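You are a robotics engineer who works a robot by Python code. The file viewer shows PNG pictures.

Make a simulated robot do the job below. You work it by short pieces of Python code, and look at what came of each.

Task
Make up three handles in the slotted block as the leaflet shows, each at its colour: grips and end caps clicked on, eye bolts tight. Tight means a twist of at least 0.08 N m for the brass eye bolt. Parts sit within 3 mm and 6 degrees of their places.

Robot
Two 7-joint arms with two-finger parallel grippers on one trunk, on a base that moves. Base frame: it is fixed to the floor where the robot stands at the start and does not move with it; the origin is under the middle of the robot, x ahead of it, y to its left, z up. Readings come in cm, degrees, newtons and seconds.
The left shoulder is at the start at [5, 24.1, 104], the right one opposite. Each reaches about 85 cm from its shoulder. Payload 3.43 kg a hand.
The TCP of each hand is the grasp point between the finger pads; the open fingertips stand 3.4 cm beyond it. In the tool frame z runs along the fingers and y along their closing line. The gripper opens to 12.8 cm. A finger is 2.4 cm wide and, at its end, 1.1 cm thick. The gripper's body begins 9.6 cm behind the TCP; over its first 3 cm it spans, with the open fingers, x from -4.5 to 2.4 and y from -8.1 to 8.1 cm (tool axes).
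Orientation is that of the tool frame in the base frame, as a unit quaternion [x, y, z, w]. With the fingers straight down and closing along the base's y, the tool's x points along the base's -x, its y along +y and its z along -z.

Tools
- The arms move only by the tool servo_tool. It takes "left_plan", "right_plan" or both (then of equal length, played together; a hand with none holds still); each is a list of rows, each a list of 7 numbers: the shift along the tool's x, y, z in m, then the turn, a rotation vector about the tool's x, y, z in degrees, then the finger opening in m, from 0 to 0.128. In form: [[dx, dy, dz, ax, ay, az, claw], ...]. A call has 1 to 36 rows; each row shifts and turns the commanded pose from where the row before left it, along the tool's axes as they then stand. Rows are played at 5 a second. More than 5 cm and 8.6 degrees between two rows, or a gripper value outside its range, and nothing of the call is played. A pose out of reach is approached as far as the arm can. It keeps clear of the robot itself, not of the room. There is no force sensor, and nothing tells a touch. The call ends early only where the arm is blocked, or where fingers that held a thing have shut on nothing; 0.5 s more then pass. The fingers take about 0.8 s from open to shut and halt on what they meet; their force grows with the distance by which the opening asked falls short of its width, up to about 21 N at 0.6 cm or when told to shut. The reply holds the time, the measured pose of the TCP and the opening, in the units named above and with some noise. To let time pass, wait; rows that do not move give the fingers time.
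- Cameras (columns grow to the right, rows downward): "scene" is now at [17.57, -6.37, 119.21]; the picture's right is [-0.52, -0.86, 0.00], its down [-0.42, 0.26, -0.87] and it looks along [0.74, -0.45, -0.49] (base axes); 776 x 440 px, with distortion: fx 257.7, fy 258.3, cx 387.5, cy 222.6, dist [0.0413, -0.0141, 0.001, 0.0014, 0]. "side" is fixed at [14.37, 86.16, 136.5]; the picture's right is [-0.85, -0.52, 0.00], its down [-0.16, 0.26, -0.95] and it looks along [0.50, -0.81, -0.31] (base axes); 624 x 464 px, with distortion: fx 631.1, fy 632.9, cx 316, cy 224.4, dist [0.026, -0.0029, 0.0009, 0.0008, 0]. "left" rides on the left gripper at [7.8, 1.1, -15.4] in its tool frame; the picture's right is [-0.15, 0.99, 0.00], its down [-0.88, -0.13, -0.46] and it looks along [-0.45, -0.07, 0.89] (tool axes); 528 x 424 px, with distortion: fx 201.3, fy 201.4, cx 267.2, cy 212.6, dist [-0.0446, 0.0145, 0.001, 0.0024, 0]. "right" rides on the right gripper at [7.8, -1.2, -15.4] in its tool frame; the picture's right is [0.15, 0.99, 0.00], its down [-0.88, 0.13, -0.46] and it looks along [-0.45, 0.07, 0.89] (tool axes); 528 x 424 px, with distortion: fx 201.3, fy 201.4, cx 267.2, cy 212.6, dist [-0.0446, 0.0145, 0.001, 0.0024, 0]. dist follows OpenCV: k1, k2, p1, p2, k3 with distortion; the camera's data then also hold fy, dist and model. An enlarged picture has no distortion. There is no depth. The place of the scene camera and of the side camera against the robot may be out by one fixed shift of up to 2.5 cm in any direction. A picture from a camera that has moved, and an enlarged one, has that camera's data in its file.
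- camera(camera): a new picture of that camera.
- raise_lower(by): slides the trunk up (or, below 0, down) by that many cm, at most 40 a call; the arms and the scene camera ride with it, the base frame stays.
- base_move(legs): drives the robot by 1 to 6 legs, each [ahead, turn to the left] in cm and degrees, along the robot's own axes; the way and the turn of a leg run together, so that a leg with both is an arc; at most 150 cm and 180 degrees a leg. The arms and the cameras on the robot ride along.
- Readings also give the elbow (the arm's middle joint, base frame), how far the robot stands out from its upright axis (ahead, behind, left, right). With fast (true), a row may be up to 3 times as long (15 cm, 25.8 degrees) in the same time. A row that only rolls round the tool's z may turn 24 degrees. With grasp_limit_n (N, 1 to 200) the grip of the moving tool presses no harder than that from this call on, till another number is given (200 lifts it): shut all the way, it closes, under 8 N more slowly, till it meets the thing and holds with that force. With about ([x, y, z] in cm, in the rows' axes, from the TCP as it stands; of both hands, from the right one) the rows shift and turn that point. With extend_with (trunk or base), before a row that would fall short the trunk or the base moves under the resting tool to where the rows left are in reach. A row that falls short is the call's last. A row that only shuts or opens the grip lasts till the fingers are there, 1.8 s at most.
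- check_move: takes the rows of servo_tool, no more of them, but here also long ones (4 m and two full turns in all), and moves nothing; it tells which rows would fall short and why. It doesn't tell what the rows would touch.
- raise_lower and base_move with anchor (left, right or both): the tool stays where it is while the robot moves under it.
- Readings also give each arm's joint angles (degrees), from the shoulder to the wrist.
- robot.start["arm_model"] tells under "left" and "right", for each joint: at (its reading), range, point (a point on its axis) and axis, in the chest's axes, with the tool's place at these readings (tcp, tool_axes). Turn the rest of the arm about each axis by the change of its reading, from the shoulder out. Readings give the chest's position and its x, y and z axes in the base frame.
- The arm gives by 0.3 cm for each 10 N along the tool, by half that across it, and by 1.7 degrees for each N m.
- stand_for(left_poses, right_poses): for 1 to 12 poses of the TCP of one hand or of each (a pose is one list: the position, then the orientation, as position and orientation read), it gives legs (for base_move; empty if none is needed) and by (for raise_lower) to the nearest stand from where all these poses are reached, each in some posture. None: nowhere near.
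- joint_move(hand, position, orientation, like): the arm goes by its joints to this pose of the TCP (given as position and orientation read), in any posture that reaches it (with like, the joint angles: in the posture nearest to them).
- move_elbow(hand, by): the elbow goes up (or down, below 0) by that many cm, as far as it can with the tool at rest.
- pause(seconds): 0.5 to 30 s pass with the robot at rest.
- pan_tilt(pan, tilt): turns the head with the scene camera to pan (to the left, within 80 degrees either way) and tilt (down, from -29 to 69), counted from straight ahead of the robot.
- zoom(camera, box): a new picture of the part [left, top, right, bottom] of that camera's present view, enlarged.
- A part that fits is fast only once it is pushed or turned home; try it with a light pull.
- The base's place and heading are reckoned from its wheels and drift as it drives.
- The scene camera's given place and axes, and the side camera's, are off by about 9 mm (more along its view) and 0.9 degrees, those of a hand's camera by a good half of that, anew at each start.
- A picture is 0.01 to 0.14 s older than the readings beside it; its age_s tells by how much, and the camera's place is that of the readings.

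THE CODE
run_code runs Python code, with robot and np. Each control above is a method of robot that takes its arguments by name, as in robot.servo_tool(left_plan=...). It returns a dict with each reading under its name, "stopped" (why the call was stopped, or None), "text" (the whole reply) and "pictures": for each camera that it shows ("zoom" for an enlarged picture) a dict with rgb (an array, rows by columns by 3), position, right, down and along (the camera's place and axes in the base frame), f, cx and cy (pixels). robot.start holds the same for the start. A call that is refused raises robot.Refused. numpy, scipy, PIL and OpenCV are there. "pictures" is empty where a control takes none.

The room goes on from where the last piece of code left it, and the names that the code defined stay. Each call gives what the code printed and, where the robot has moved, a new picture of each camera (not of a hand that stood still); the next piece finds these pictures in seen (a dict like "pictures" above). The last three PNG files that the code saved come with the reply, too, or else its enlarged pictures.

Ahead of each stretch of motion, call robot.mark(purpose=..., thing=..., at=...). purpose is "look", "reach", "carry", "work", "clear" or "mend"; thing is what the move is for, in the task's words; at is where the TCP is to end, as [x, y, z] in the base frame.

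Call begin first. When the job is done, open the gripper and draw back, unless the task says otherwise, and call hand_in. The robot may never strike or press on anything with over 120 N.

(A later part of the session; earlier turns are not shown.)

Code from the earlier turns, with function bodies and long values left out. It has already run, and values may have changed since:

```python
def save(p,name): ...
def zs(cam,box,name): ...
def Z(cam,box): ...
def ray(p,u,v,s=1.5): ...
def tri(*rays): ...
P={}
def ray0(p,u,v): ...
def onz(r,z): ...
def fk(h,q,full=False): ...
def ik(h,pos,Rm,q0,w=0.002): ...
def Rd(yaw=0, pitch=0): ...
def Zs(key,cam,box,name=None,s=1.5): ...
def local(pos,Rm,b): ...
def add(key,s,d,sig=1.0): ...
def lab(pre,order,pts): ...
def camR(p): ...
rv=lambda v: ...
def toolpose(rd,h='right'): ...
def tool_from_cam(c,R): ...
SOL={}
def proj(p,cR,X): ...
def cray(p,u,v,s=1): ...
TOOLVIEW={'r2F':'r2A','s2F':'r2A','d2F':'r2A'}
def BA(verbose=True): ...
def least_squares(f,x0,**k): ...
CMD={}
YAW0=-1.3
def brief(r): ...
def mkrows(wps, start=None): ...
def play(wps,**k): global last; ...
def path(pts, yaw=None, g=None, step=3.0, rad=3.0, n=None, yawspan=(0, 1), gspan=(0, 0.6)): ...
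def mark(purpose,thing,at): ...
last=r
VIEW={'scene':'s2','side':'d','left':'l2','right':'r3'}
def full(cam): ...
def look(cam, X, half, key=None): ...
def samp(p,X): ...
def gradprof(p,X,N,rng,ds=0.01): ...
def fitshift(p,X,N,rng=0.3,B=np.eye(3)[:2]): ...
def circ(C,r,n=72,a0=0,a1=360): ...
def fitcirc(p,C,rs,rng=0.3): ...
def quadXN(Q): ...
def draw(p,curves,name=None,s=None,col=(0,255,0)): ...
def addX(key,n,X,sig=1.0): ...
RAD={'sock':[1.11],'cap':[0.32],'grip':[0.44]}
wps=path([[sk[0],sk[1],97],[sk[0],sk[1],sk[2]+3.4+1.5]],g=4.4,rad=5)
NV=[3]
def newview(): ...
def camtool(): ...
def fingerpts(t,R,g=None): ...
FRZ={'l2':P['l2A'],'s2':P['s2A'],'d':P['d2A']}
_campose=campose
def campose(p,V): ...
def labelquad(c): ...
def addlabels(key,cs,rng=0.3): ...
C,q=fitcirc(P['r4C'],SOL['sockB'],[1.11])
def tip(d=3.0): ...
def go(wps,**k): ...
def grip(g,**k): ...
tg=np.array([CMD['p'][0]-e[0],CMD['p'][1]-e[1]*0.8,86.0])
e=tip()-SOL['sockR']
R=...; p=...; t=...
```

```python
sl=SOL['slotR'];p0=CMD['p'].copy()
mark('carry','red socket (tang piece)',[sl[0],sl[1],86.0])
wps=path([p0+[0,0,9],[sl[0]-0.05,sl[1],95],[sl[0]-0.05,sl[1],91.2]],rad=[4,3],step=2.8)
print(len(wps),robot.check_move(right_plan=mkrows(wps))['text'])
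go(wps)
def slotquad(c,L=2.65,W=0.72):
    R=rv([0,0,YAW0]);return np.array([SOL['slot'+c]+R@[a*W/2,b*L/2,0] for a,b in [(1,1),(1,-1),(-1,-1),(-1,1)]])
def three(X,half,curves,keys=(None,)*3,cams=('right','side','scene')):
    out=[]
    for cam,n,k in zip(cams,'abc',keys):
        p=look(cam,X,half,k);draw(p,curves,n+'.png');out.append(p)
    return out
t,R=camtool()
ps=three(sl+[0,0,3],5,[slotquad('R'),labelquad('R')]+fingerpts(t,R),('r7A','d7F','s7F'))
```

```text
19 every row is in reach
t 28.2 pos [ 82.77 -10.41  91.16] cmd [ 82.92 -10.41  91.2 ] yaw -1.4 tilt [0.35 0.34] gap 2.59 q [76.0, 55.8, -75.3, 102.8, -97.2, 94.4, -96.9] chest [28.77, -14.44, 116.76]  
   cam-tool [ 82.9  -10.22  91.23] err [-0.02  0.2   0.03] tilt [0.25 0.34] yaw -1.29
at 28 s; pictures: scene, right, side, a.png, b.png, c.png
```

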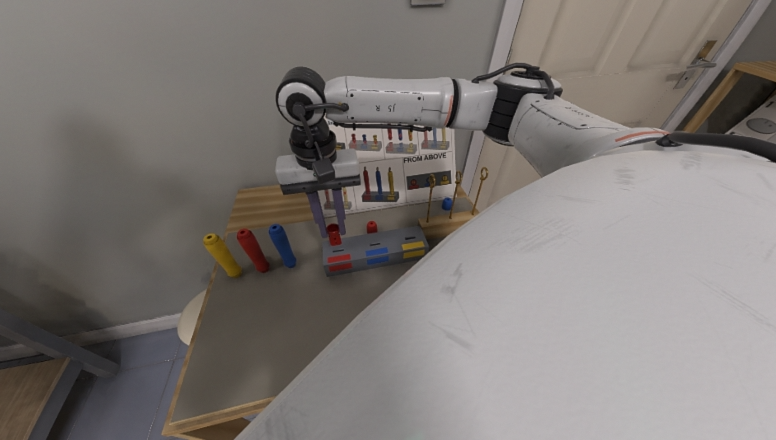

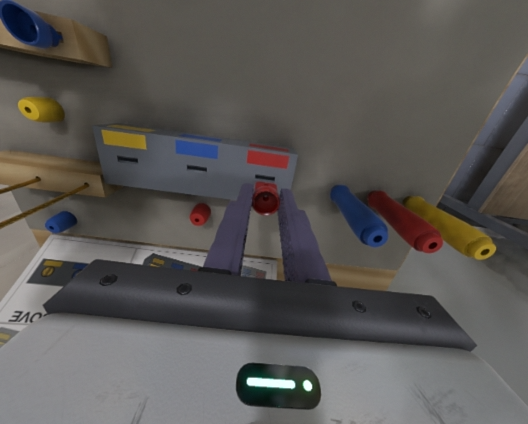

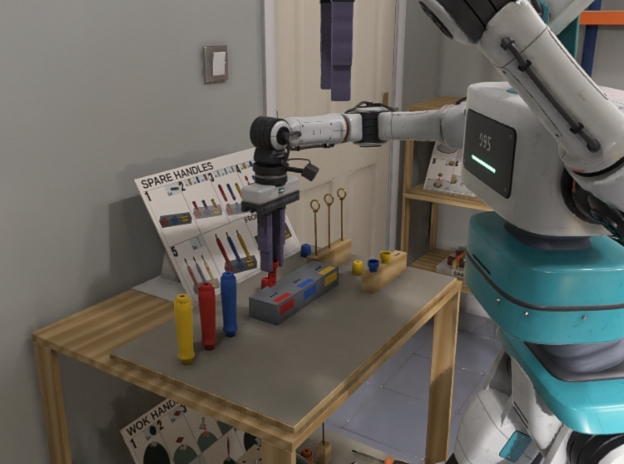

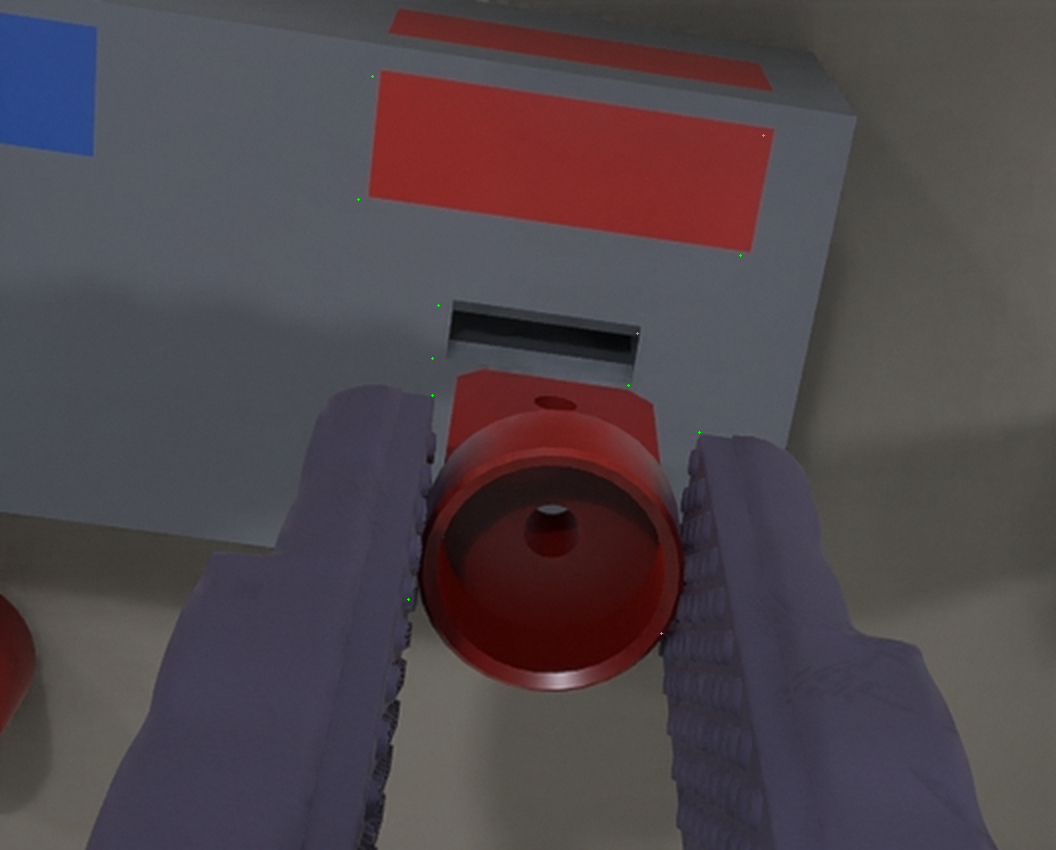

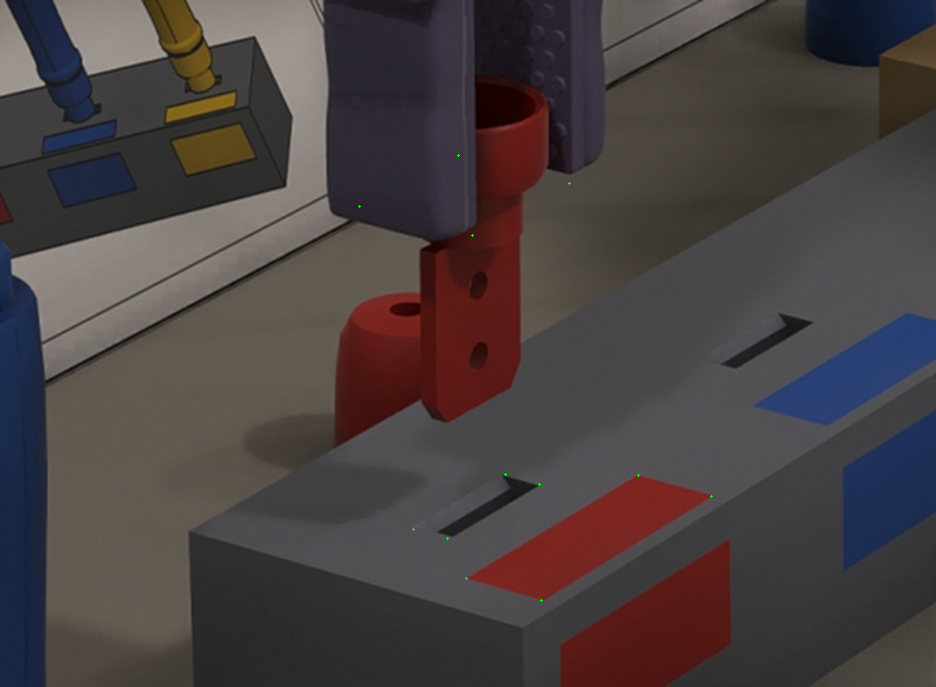

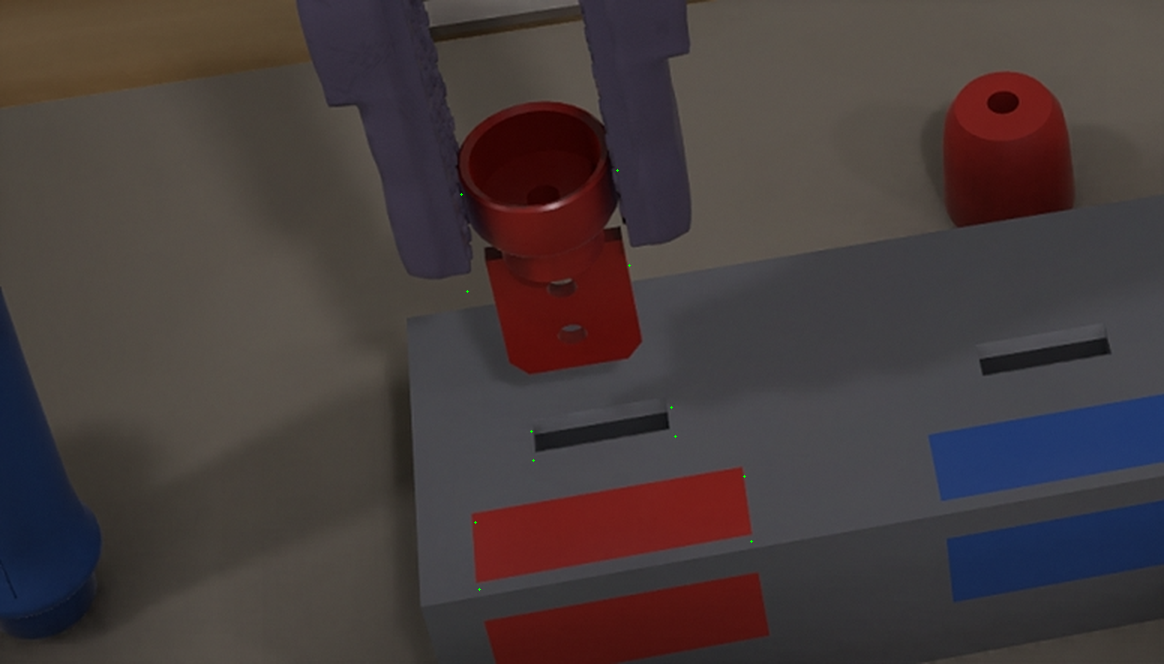

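```python
def campose(p,V):
    if p['view'] in FRZ:
        f=FRZ[p['view']];c,R,tool=_campose(f,V);c=c+np.array([0,0,p['position'][2]-f['position'][2]])*(p['cam']=='scene')
    else: c,R,tool=_campose(p,V)
    if 'dc' in p:
        c=c+p['dc']
        if tool: tool=(tool[0]+p['dc'],tool[1])
    return c,R,tool
def fix(p,cs,rng=0.35):
    p.pop('dc',None);XN=[quadXN(labelquad(c)) for c in cs];X=np.vstack([x for x,n in XN]);N=np.vstack([n for x,n in XN])
    uv=proj(p,campose(p,SOL),X);H,W=p['rgb'].shape[:2];ok=(uv[:,0]>8)&(uv[:,0]<W-8)&(uv[:,1]>8)&(uv[:,1]<H-8)
    d,q=fitshift(p,X[ok],N[ok],rng);p['dc']=-d;print('   fix',p['cam'],-d,round(q,2));return -d
for p in ps: print(p['position']);fix(p,'R')
A=tri(cray(ps[0],482,370,2),cray(ps[1],511,388,1.5),cray(ps[2],628,358,1.5));B=tri(cray(ps[0],630,390,2),cray(ps[1],446,421,1.5),cray(ps[2],527,373,1.5))
print(A,B,(A[0]+B[0])/2-sl)
z=(A[0][2]+B[0][2])/2
a,b=onz(cray(ps[0],482,370,2),z),onz(cray(ps[0],630,390,2),z);print('yaw tang',np.degrees(np.arctan2(a[0]-b[0],b[1]-a[1])))
c4=np.array([onz(cray(ps[0],u,v,2),sl[2]) for u,v in [(453,300),(641,327),(632,384),(447,357)]]);print(c4,c4.mean(0)-sl)
print('thick',onz(cray(ps[1],432,417,1.5),z)-onz(cray(ps[1],446,421,1.5),z))
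print('width',onz(cray(ps[0],457,377,2),z+.3)-onz(cray(ps[0],653,404,2),z+.3))
print(campose(ps[0],SOL)[2][0])
```

```text
[ 75.01 -11.3  106.56]
   fix right [ 0.08 -0.11 -0.  ] 5.89
[ 14.37  86.16 136.5 ]
   fix side [-0.01  0.03 -0.  ] 2.63
[ 44.91 -12.91 128.84]
   fix scene [ 0.01 -0.01 -0.  ] 3.95
(array([ 82.78, -11.18,  83.99]), [np.float64(0.009386524209105502), np.float64(0.017657230131620367), np.float64(0.011314404700490431)]) (array([82.81, -9.34, 84.06]), [np.float64(0.010463891632870351), np.float64(0.004630667933970816), np.float64(0.006565235378761074)]) [-0.17  0.15  1.99]
yaw tang -1.114173493540816
[[ 82.56 -11.65  82.04]
 [ 82.62  -9.15  82.04]
 [ 83.42  -9.16  82.04]
 [ 83.34 -11.66  82.04]] [0.01 0.01 0.  ]
thick [ 0.3  -0.01  0.  ]
width [-0.05 -2.41  0.  ]
[ 82.98 -10.33  91.23]
at 28 s; pictures: none, as the robot has not moved
```

```python
p0=CMD['p']+[0.04,-0.12,0]
go(path([p0-[0,0,1.0],[p0[0],p0[1],86.12]],step=0.8,rad=0.5))
t,R=camtool()
ps=three(sl+[0,0,2],5,[slotquad('R'),labelquad('R'),circ(sl+[0,0,2.28],1.11,24)[0]])
```

```text
t 30.4 pos [ 82.96 -10.64  86.01] cmd [ 82.96 -10.53  86.12] yaw -1.1 tilt [ 0.23 -0.23] gap 2.59 q [71.0, 55.1, -77.7, 100.9, -101.3, 88.8, -97.9] chest [28.78, -14.45, 116.76]  
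   cam-tool [ 83.05 -10.48  86.14] err [0.09 0.06 0.02] tilt [ 0.08 -0.22] yaw -1.15
at 30 s; pictures: scene, right, side, a.png, b.png, c.png
```

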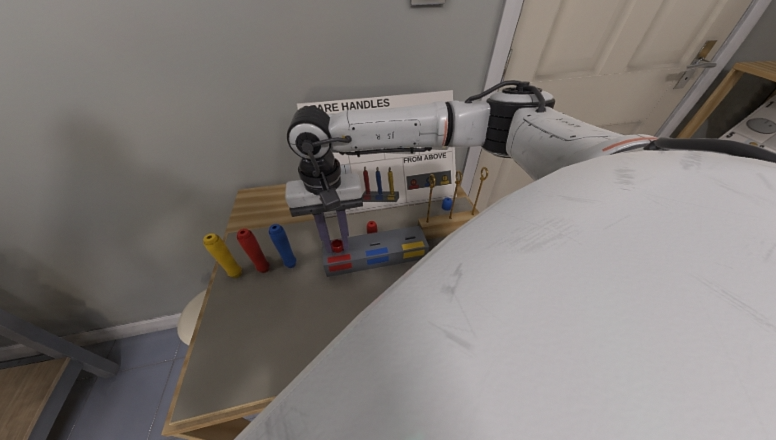

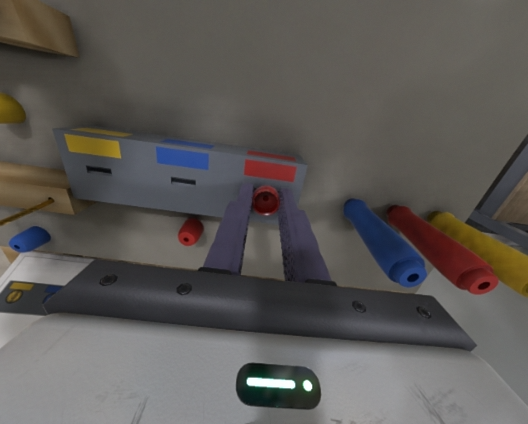

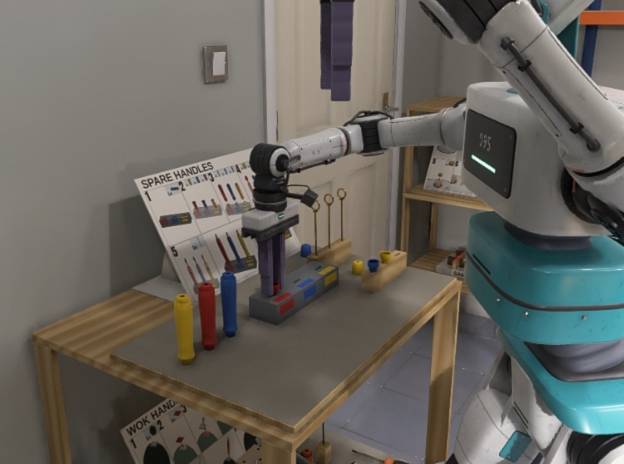

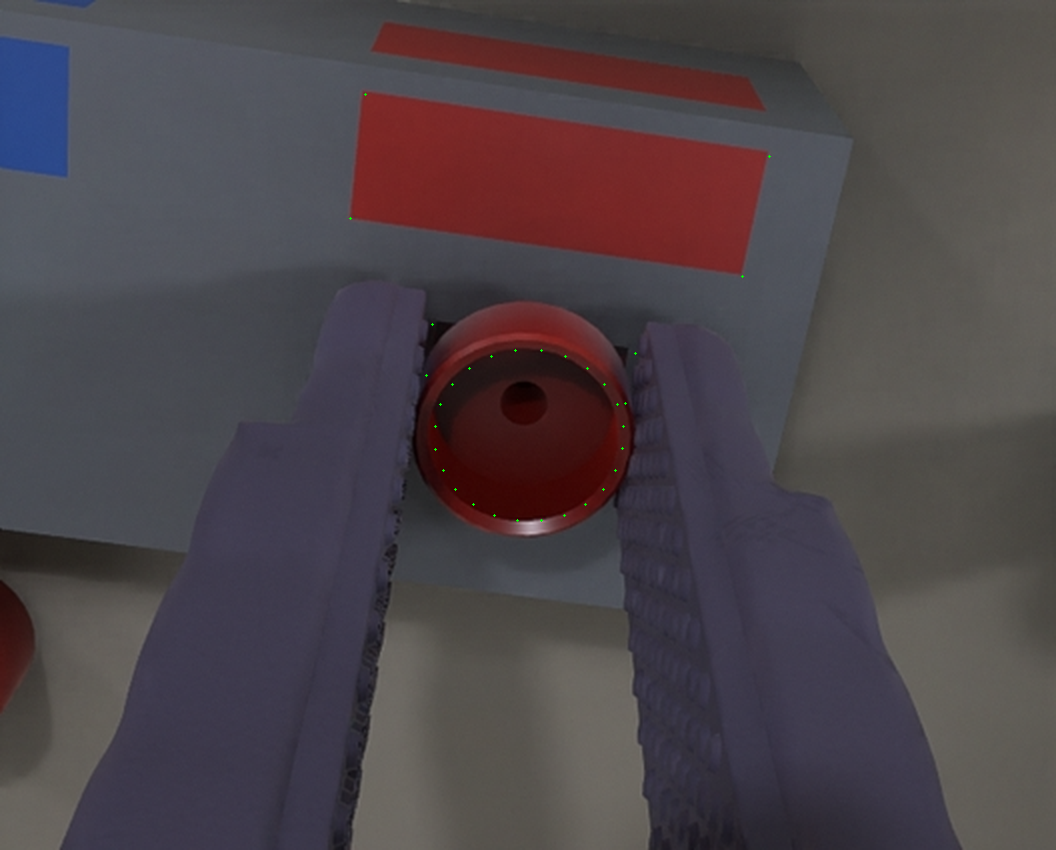

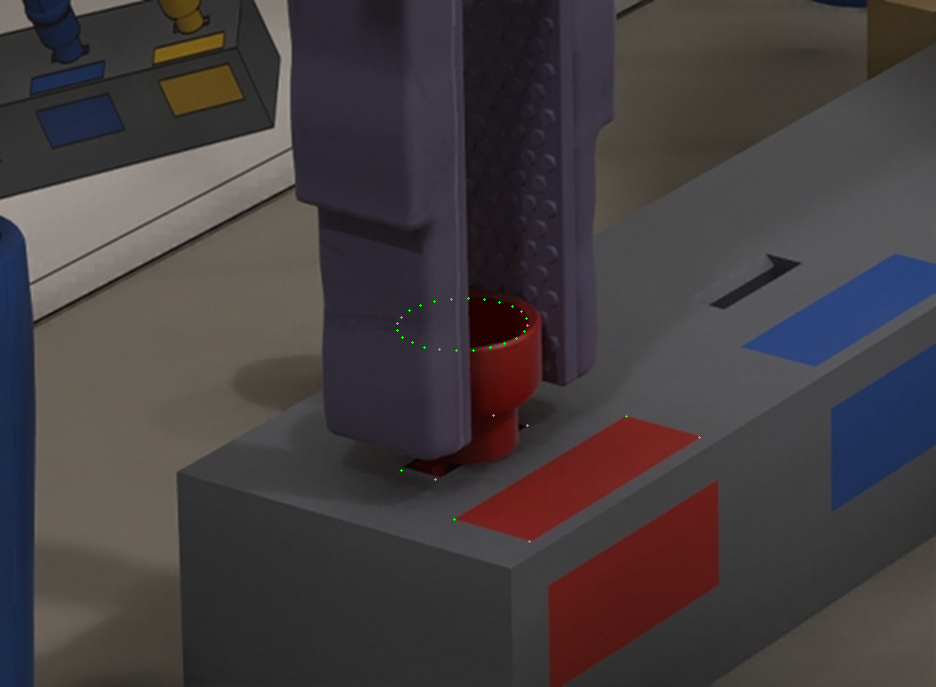

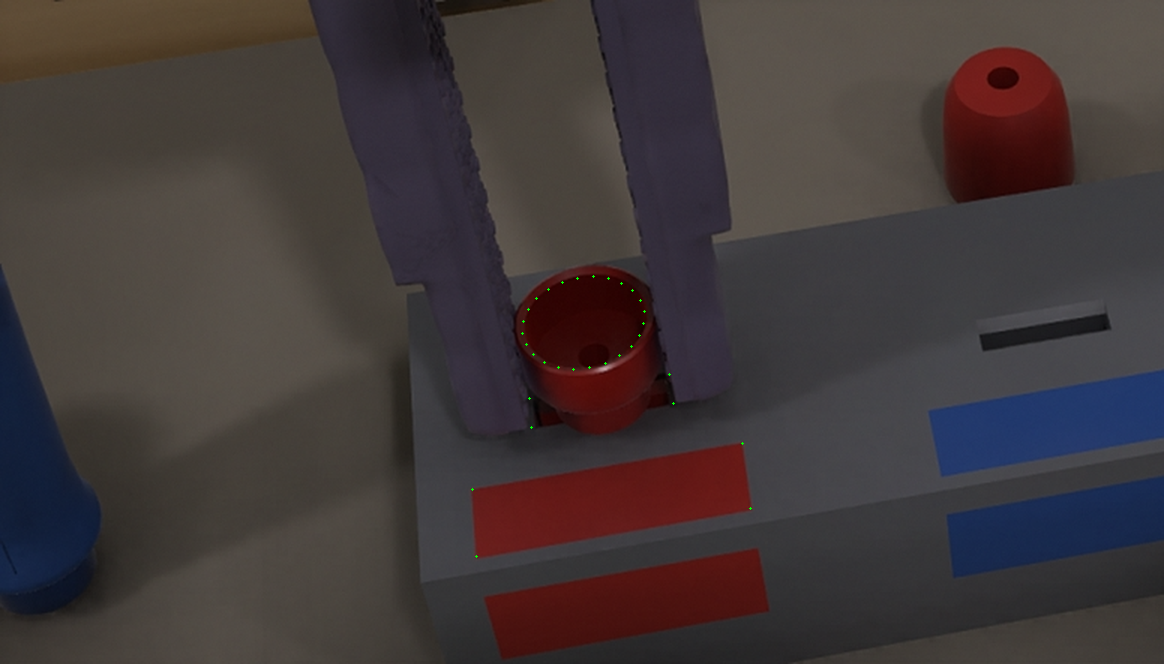

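```python
NAME={'R':'red','B':'blue','Y':'yellow'}
def release(thing,g,up,step=1.5):
    p0=CMD['p'].copy();mark('clear',thing,p0+[0,0,up])
    go([(p0,CMD['yaw'],g)]+[(p,y,g) for p,y,_ in path([p0+[0,0,up]],step=step)])
def relerr(n,rs,half=4,d=3.0):
    # tool axis minus the part's axis, both from the hand camera
    p=look('right',SOL[n],half);C,q=fitcirc(p,SOL[n],rs,0.4);t,R=campose(p,SOL)[2];e=t+R[:,2]*d-C
    print('   ',n,'seen shift',C-SOL[n],'q %.2f'%q,'err',e);return e,q
def fetch_socket(c):
    sk=SOL['sock'+c];th=NAME[c]+' socket (tang piece)';p0=CMD['p'].copy()
    mark('reach',th,[sk[0],sk[1],86])
    xy=sk[:2]-[0.08,0.1]
    go(path([[p0[0],p0[1],91.5],[*xy,91.5],[*xy,88.3]],rad=3,step=3))
    e,q=relerr('sock'+c,[1.11]);assert q>1.6 and np.abs(e[:2]).max()<0.5
    go(path([[CMD['p'][0]-e[0],CMD['p'][1]-e[1]*0.6,86.0]],step=1.5))
    e,q=relerr('sock'+c,[1.11]);assert np.abs(e[:2]).max()<0.22
    r=grip(0);assert 2.4<r['right_finger_gap']<2.8
    sl=SOL['slot'+c];p0=CMD['p'].copy();mark('carry',th,[sl[0],sl[1],86.1])
    xy=sl[:2]+[-0.03,-0.08]
    go(path([p0+[0,0,8],[*xy,94],[*xy,89.9]],rad=[4,3],step=2.8))
    ps=three(sl+[0,0,2],5,[])
    for p in ps: fix(p,c)
    return ps
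release('red socket (tang piece)',4.4,2.5)
ps=fetch_socket('B')
```

```text
t 32.2 pos [ 82.99 -10.63  88.63] cmd [ 82.96 -10.53  88.62] yaw -1.1 tilt [ 0.23 -0.12] gap 4.41 q [73.2, 55.5, -76.3, 101.8, -99.3, 91.9, -97.6] chest [28.78, -14.44, 116.76]  
   cam-tool [ 83.   -10.39  88.65] err [0.04 0.14 0.03] tilt [ 0.07 -0.17] yaw -1.19
t 35.0 pos [ 71.15 -32.67  88.26] cmd [ 71.21 -32.75  88.3 ] yaw -1.1 tilt [ 0.23 -0.12] gap 4.41 q [62.9, 107.3, -79.6, 139.9, -97.2, 74.1, -108.3] chest [28.78, -14.44, 116.76]  
   cam-tool [ 71.15 -32.6   88.21] err [-0.06  0.15 -0.09] tilt [ 0.01 -0.14] yaw -1.11
    sockB seen shift [-0.24 -0.03  0.  ] q 2.44 err [0.1  0.07 0.93]
t 36.1 pos [ 71.13 -32.77  86.02] cmd [ 71.11 -32.79  86.  ] yaw -1.1 tilt [ 0.11 -0.23] gap 4.41 q [60.3, 105.8, -82.8, 139.0, -101.5, 70.2, -106.9] chest [28.78, -14.45, 116.76]  
   cam-tool [ 71.19 -32.69  86.08] err [0.08 0.1  0.08] tilt [-0.02 -0.15] yaw -1.24
    sockB seen shift [-0.03 -0.03  0.  ] q 2.38 err [-0.07 -0.02 -1.21]
t 37.3 pos [ 71.13 -32.77  86.03] cmd [ 71.11 -32.79  86.  ] yaw -1.1 tilt [ 0.11 -0.23] gap 2.57 q [60.3, 105.9, -82.8, 139.0, -101.5, 70.2, -106.9] chest [28.78, -14.45, 116.76]  
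   cam-tool [ 71.18 -32.69  86.08] err [0.07 0.1  0.08] tilt [ 0.   -0.16] yaw -1.24
t 40.2 pos [ 82.51 -18.88  89.91] cmd [ 82.72 -18.99  89.9 ] yaw -1.1 tilt [ 0.11 -0.23] gap 2.57 q [69.5, 70.9, -72.4, 111.2, -96.9, 90.8, -103.4] chest [28.75, -14.36, 116.98]  
   cam-tool [ 82.7  -18.81  89.94] err [-0.03  0.18  0.04] tilt [ 0.05 -0.19] yaw -1.21
   fix right [ 0.08 -0.   -0.  ] 5.02
   fix side [-0. -0. -0.] 2.35
   fix scene [-0.01 -0.01 -0.  ] 3.33
at 40 s; pictures: scene, right, side, a.png, b.png, c.png
```

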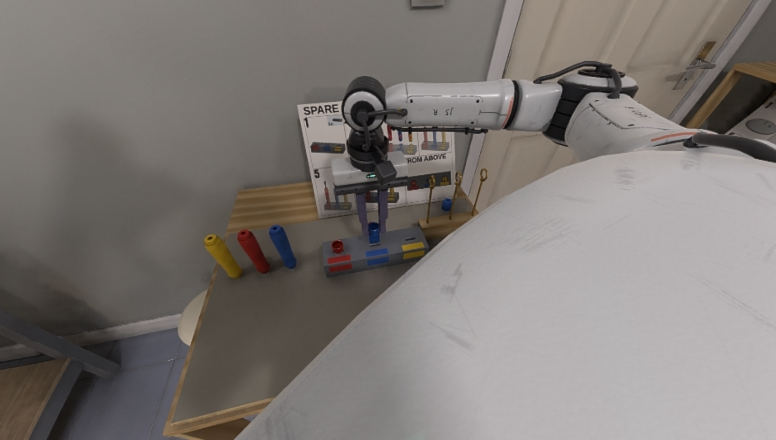

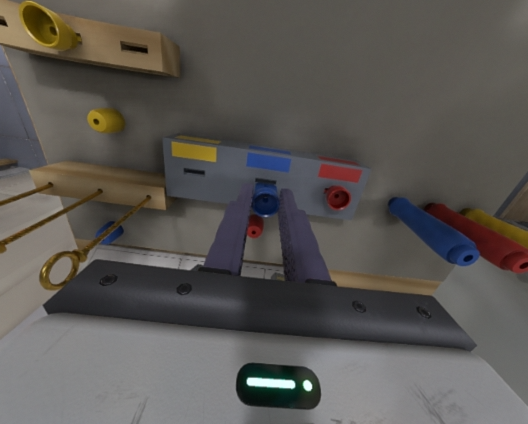

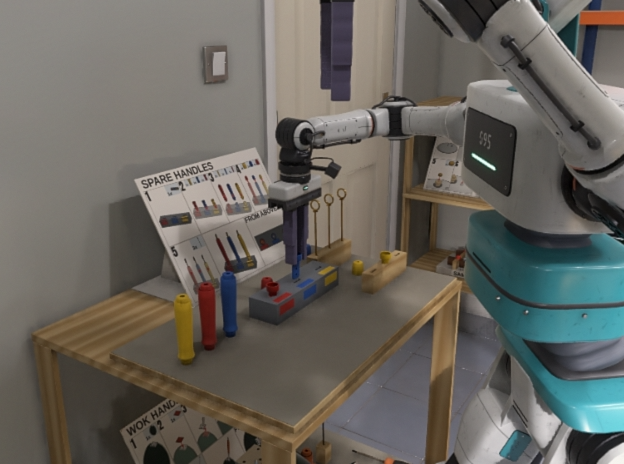

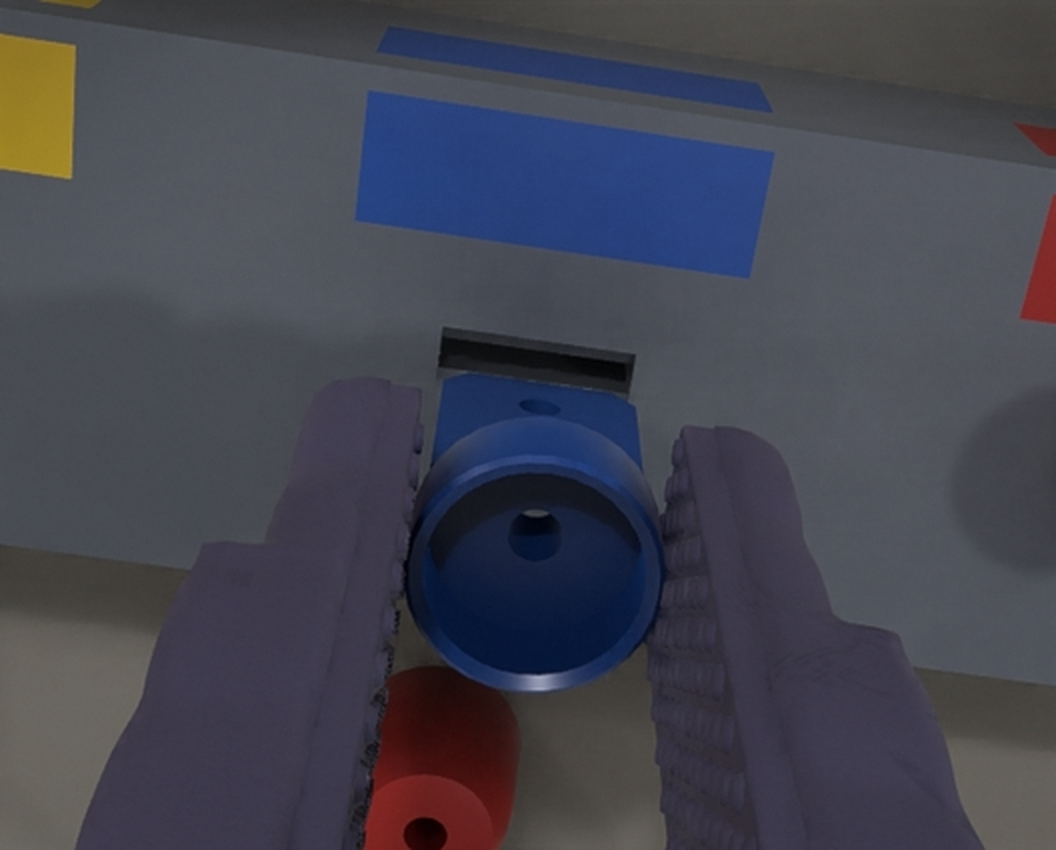

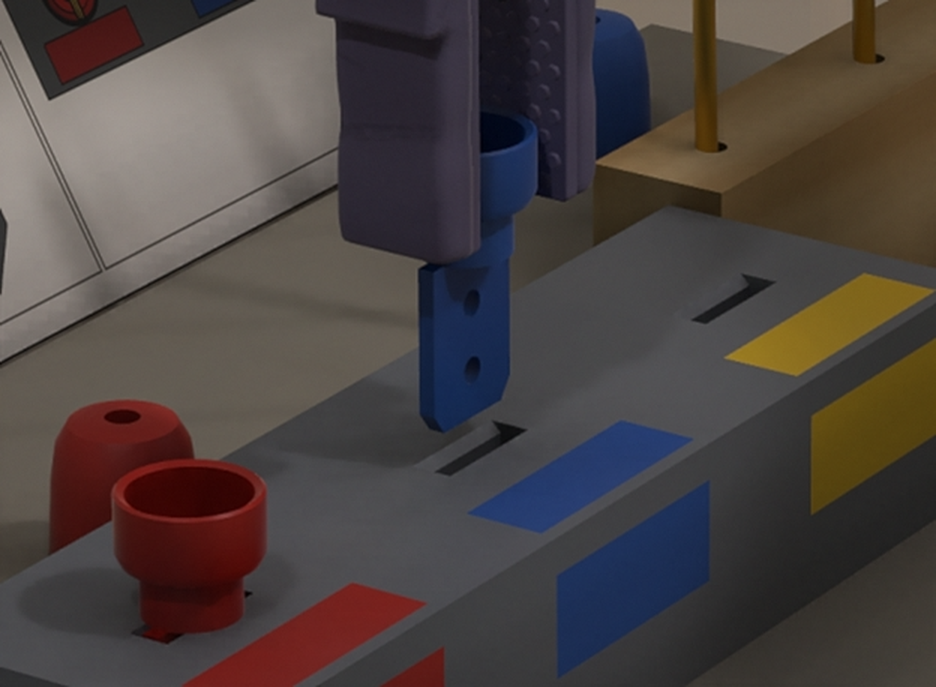

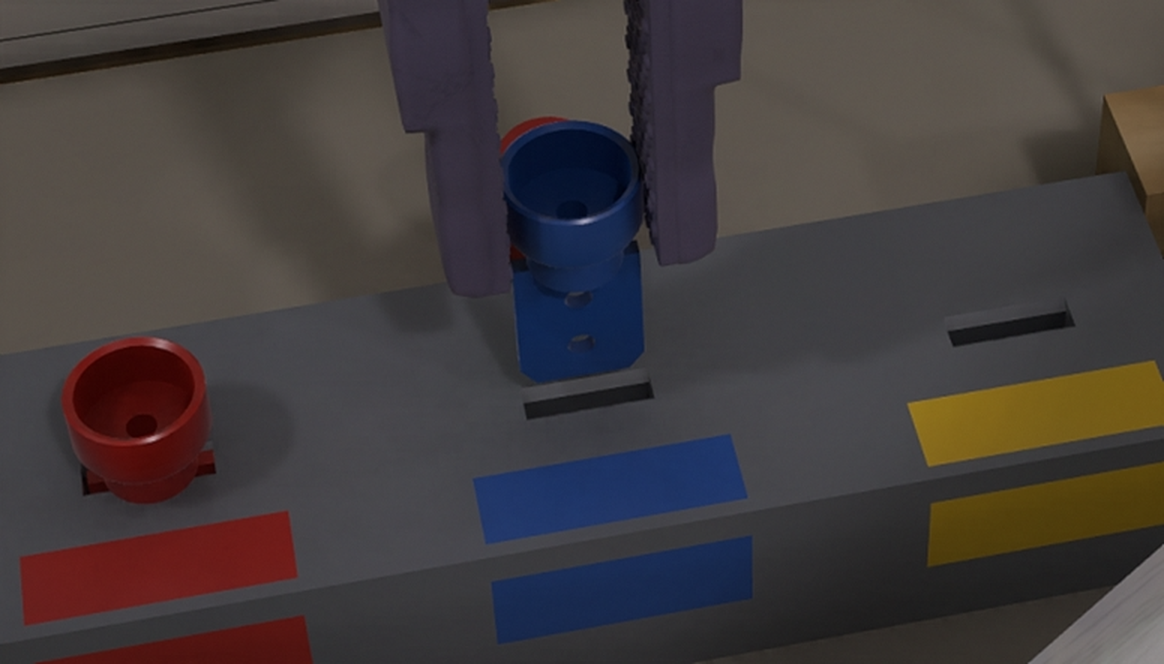

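```python
def tang(ps,c,h,d,s):
    A=tri(cray(ps[0],*h[0],2),cray(ps[1],*d[0],1.5),cray(ps[2],*s[0],1.5));B=tri(cray(ps[0],*h[1],2),cray(ps[1],*d[1],1.5),cray(ps[2],*s[1],1.5))
    e=(A[0]+B[0])/2+[0.15,0,0]-SOL['slot'+c];z=(A[0][2]+B[0][2])/2
    a,b=onz(cray(ps[0],*h[0],2),z),onz(cray(ps[0],*h[1],2),z);yw=np.degrees(np.arctan2(a[0]-b[0],b[1]-a[1]))
    print('tang err',e,'yaw',yw,np.round(A[1]+B[1],2));return e,yw
e,yw=tang(ps,'B',[(465,373),(614,393)],[(501,400),(441,431)],[(630,368),(536,382)])
assert np.abs(e[:2]).max()<0.25 and abs(yw-YAW0)<2
p0=CMD['p']-[e[0],e[1]*0.6,0]
go(path([p0-[0,0,0.4],[p0[0],p0[1],86.08]],step=0.8,rad=0.3))
sl=SOL['slotB'];ps=three(sl+[0,0,2],5,[labelquad('B'),circ(sl+[0,0,2.28],1.11,24)[0]])
```

```text
tang err [0.12 0.08 0.67] yaw -0.8252131755493731 [0.02 0.02 0.02 0.01 0.02 0.02]
t 41.8 pos [ 82.53 -19.12  86.18] cmd [ 82.61 -19.04  86.08] yaw -1.4 tilt [-0.11  0.  ] gap 2.57 q [65.4, 70.5, -74.4, 110.2, -100.3, 85.7, -103.5] chest [28.75, -14.35, 116.98]  
   cam-tool [ 82.62 -18.94  86.1 ] err [0.01 0.1  0.02] tilt [-0.02 -0.12] yaw -1.22
at 42 s; pictures: scene, right, side, a.png, b.png, c.png
```

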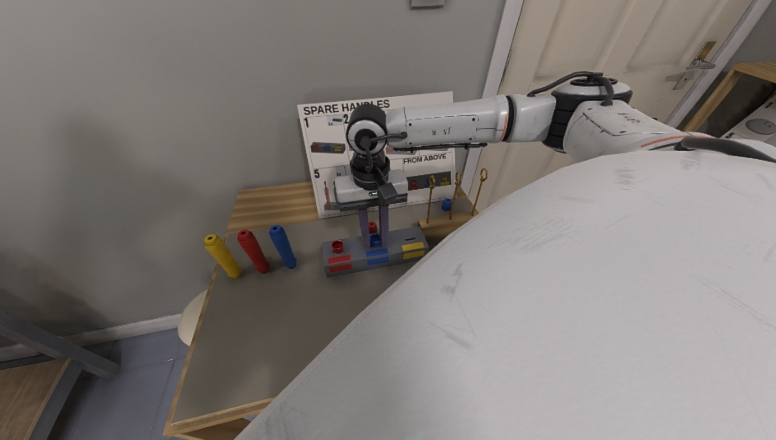

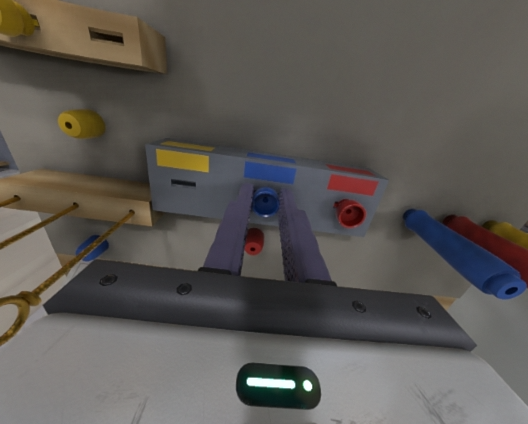

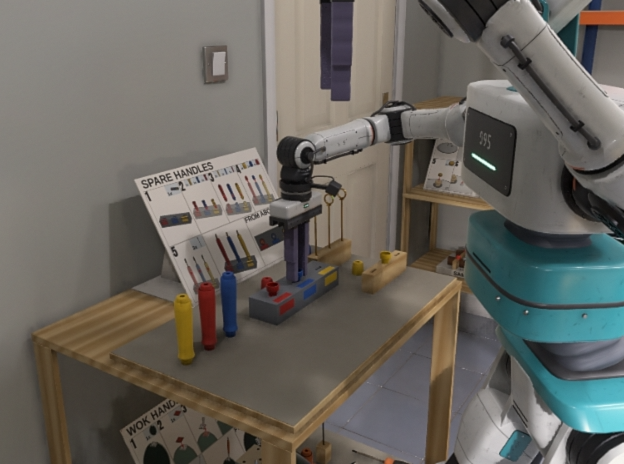

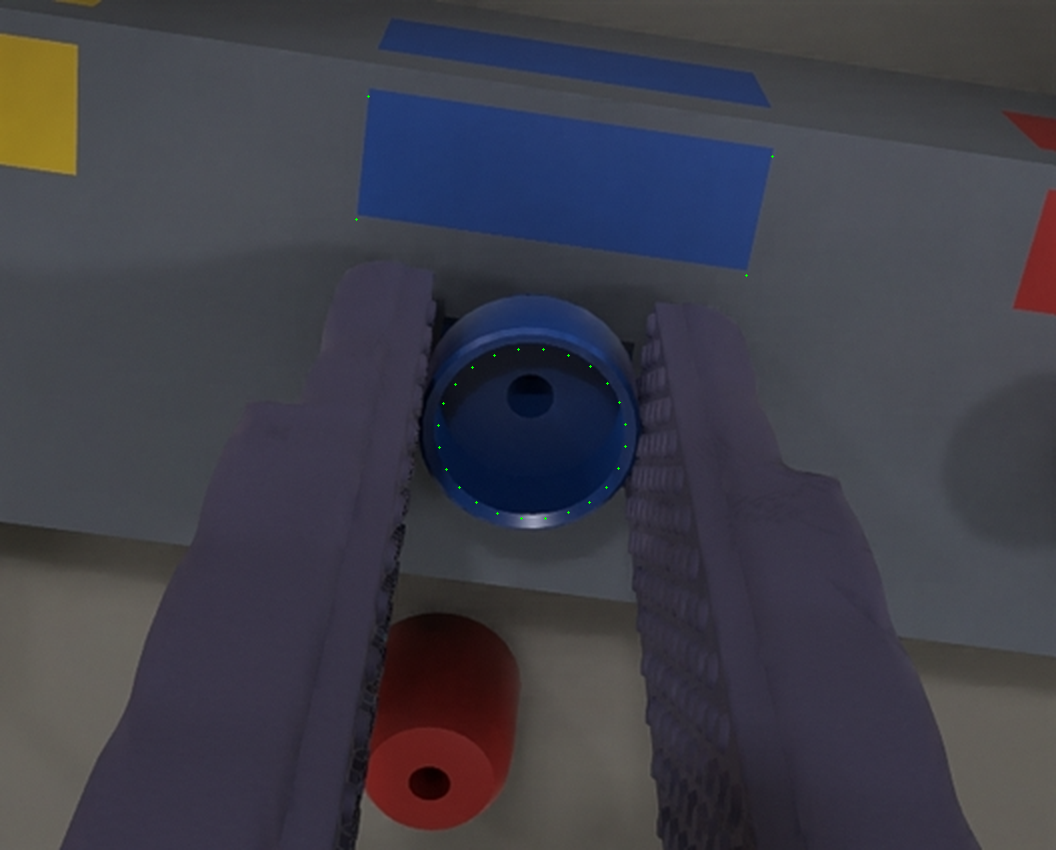

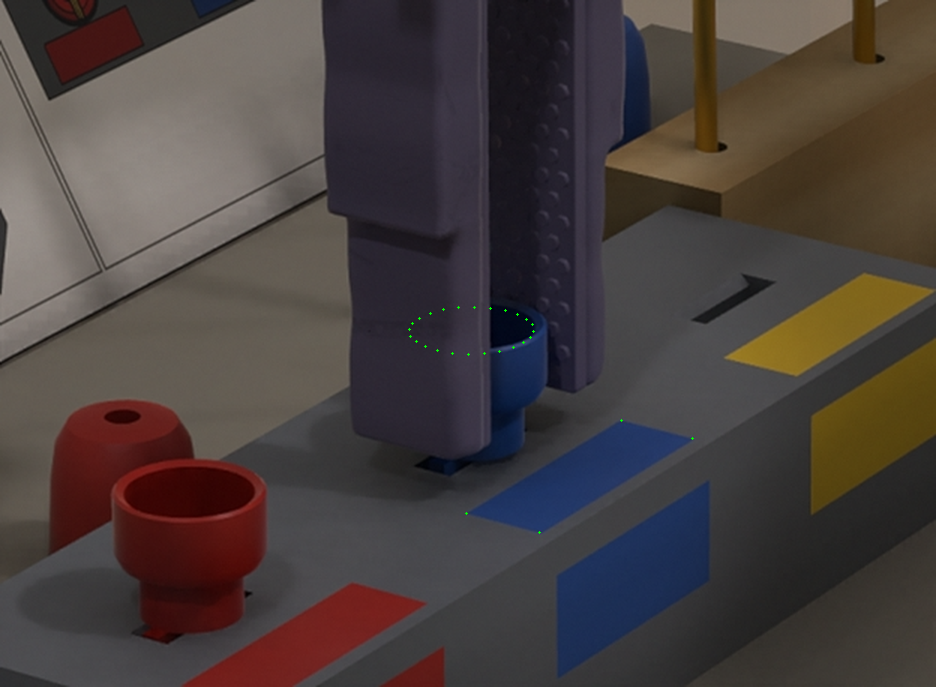

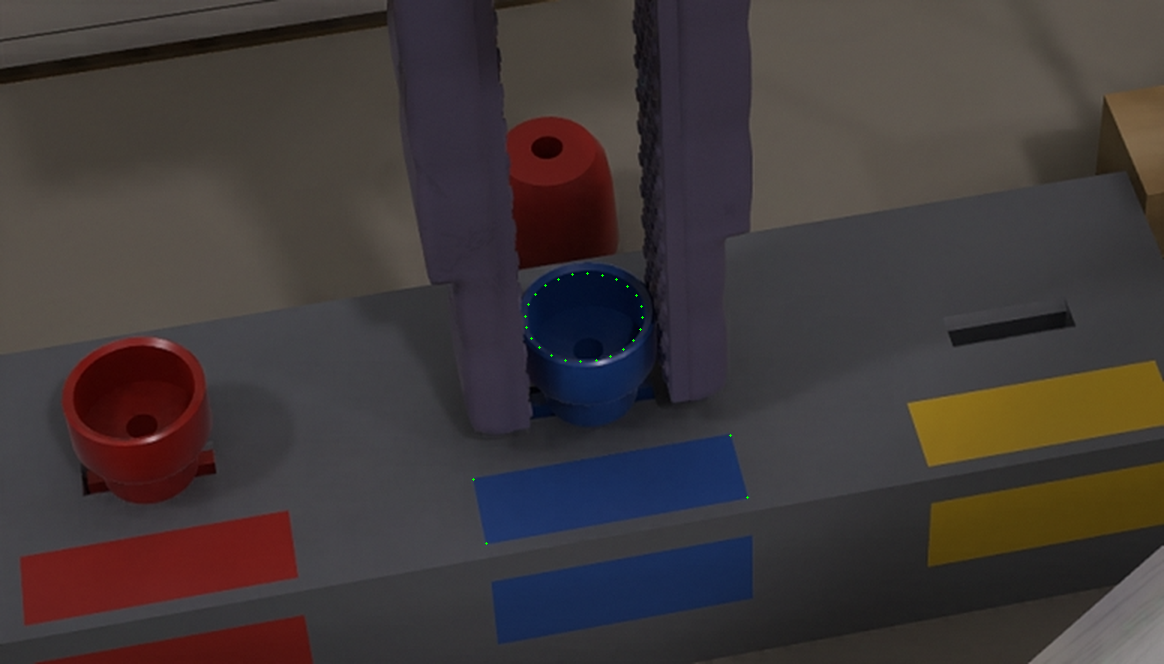

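```python
def chk(wps):
    t=robot.check_move(right_plan=mkrows(wps))['text'];assert 'every row is in reach' in t,t
    return wps
release('blue socket (tang piece)',4.4,2.5)
c='Y';sk=SOL['sock'+c];th=NAME[c]+' socket (tang piece)';p0=CMD['p'].copy()
mark('reach',th,[sk[0],sk[1],86])
xy=sk[:2]-[0.08,0.1]
go(chk(path([[p0[0],p0[1],91.5],[*xy,91.5],[*xy,88.3]],rad=3,step=3,yaw=YAW0-45,yawspan=(0.1,0.9))))
e,q=relerr('sock'+c,[1.11]);assert q>1.6 and np.abs(e[:2]).max()<0.5
go(path([[CMD['p'][0]-e[0]*0.8,CMD['p'][1]-e[1]*0.6,86.0]],step=1.5))
e,q=relerr('sock'+c,[1.11]);assert np.abs(e[:2]).max()<0.22
r=grip(0);assert 2.4<r['right_finger_gap']<2.8
sl=SOL['slot'+c];p0=CMD['p'].copy();mark('carry',th,[sl[0],sl[1],86.1])
xy=sl[:2]+[-0.05,-0.1]
go(chk(path([p0+[0,0,7],[*xy,93],[*xy,89.9]],rad=[3.5,3],step=2.5)))
ps=three(sl+[0,0,2],5,[])
for p in ps: fix(p,c)
```

```text
t 43.6 pos [ 82.6  -19.14  88.44] cmd [ 82.61 -19.04  88.58] yaw -1.3 tilt [ 0.11 -0.  ] gap 4.37 q [67.6, 71.0, -72.6, 111.3, -98.2, 89.0, -103.3] chest [28.75, -14.36, 116.98]  
   cam-tool [ 82.63 -18.9   88.67] err [0.02 0.14 0.09] tilt [ 0.06 -0.2 ] yaw -1.21
t 46.2 pos [ 70.97 -38.85  88.33] cmd [ 71.08 -38.72  88.3 ] yaw -46.3 tilt [0.2  0.17] gap 4.37 q [63.4, 119.9, -85.2, 138.0, -95.3, 67.7, -77.8] chest [28.75, -14.35, 116.98]  
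   cam-tool [ 71.03 -38.76  88.29] err [-0.05 -0.04 -0.01] tilt [0.37 0.13] yaw -46.27
    sockY seen shift [-0.07 -0.08  0.  ] q 2.75 err [-0.04 -0.05  1.01]
t 47.4 pos [ 71.1  -38.78  86.  ] cmd [ 71.11 -38.69  86.  ] yaw -46.3 tilt [0.15 0.06] gap 4.37 q [63.1, 117.4, -89.9, 136.7, -99.6, 64.6, -76.0] chest [28.75, -14.36, 116.97]  
   cam-tool [ 71.14 -38.64  85.97] err [ 0.03  0.05 -0.03] tilt [0.23 0.15] yaw -46.29
    sockY seen shift [-0.07 -0.02  0.  ] q 2.75 err [ 0.06  0.01 -1.31]
t 48.2 pos [ 71.09 -38.77  86.  ] cmd [ 71.11 -38.69  86.  ] yaw -46.3 tilt [0.15 0.06] gap 2.58 q [63.1, 117.4, -89.9, 136.8, -99.6, 64.6, -76.0] chest [28.75, -14.36, 116.97]  
   cam-tool [ 71.13 -38.62  85.97] err [ 0.02  0.07 -0.03] tilt [0.24 0.15] yaw -46.28
t 51.0 pos [ 82.52 -27.45  89.93] cmd [ 82.53 -27.48  89.9 ] yaw -46.3 tilt [0.15 0.06] gap 2.58 q [61.1, 86.7, -66.8, 116.0, -94.0, 85.5, -68.5] chest [28.75, -14.36, 116.97]  
   cam-tool [ 82.55 -27.53  90.05] err [ 0.03 -0.04  0.15] tilt [ 0.09 -0.  ] yaw -46.25
   fix right [0.01 0.21 0.  ] 5.35
   fix side [-0.   -0.01 -0.  ] 2.43
   fix scene [-0.01 -0.01 -0.  ] 4.12
at 51 s; pictures: scene, right, side, a.png, b.png, c.png
```

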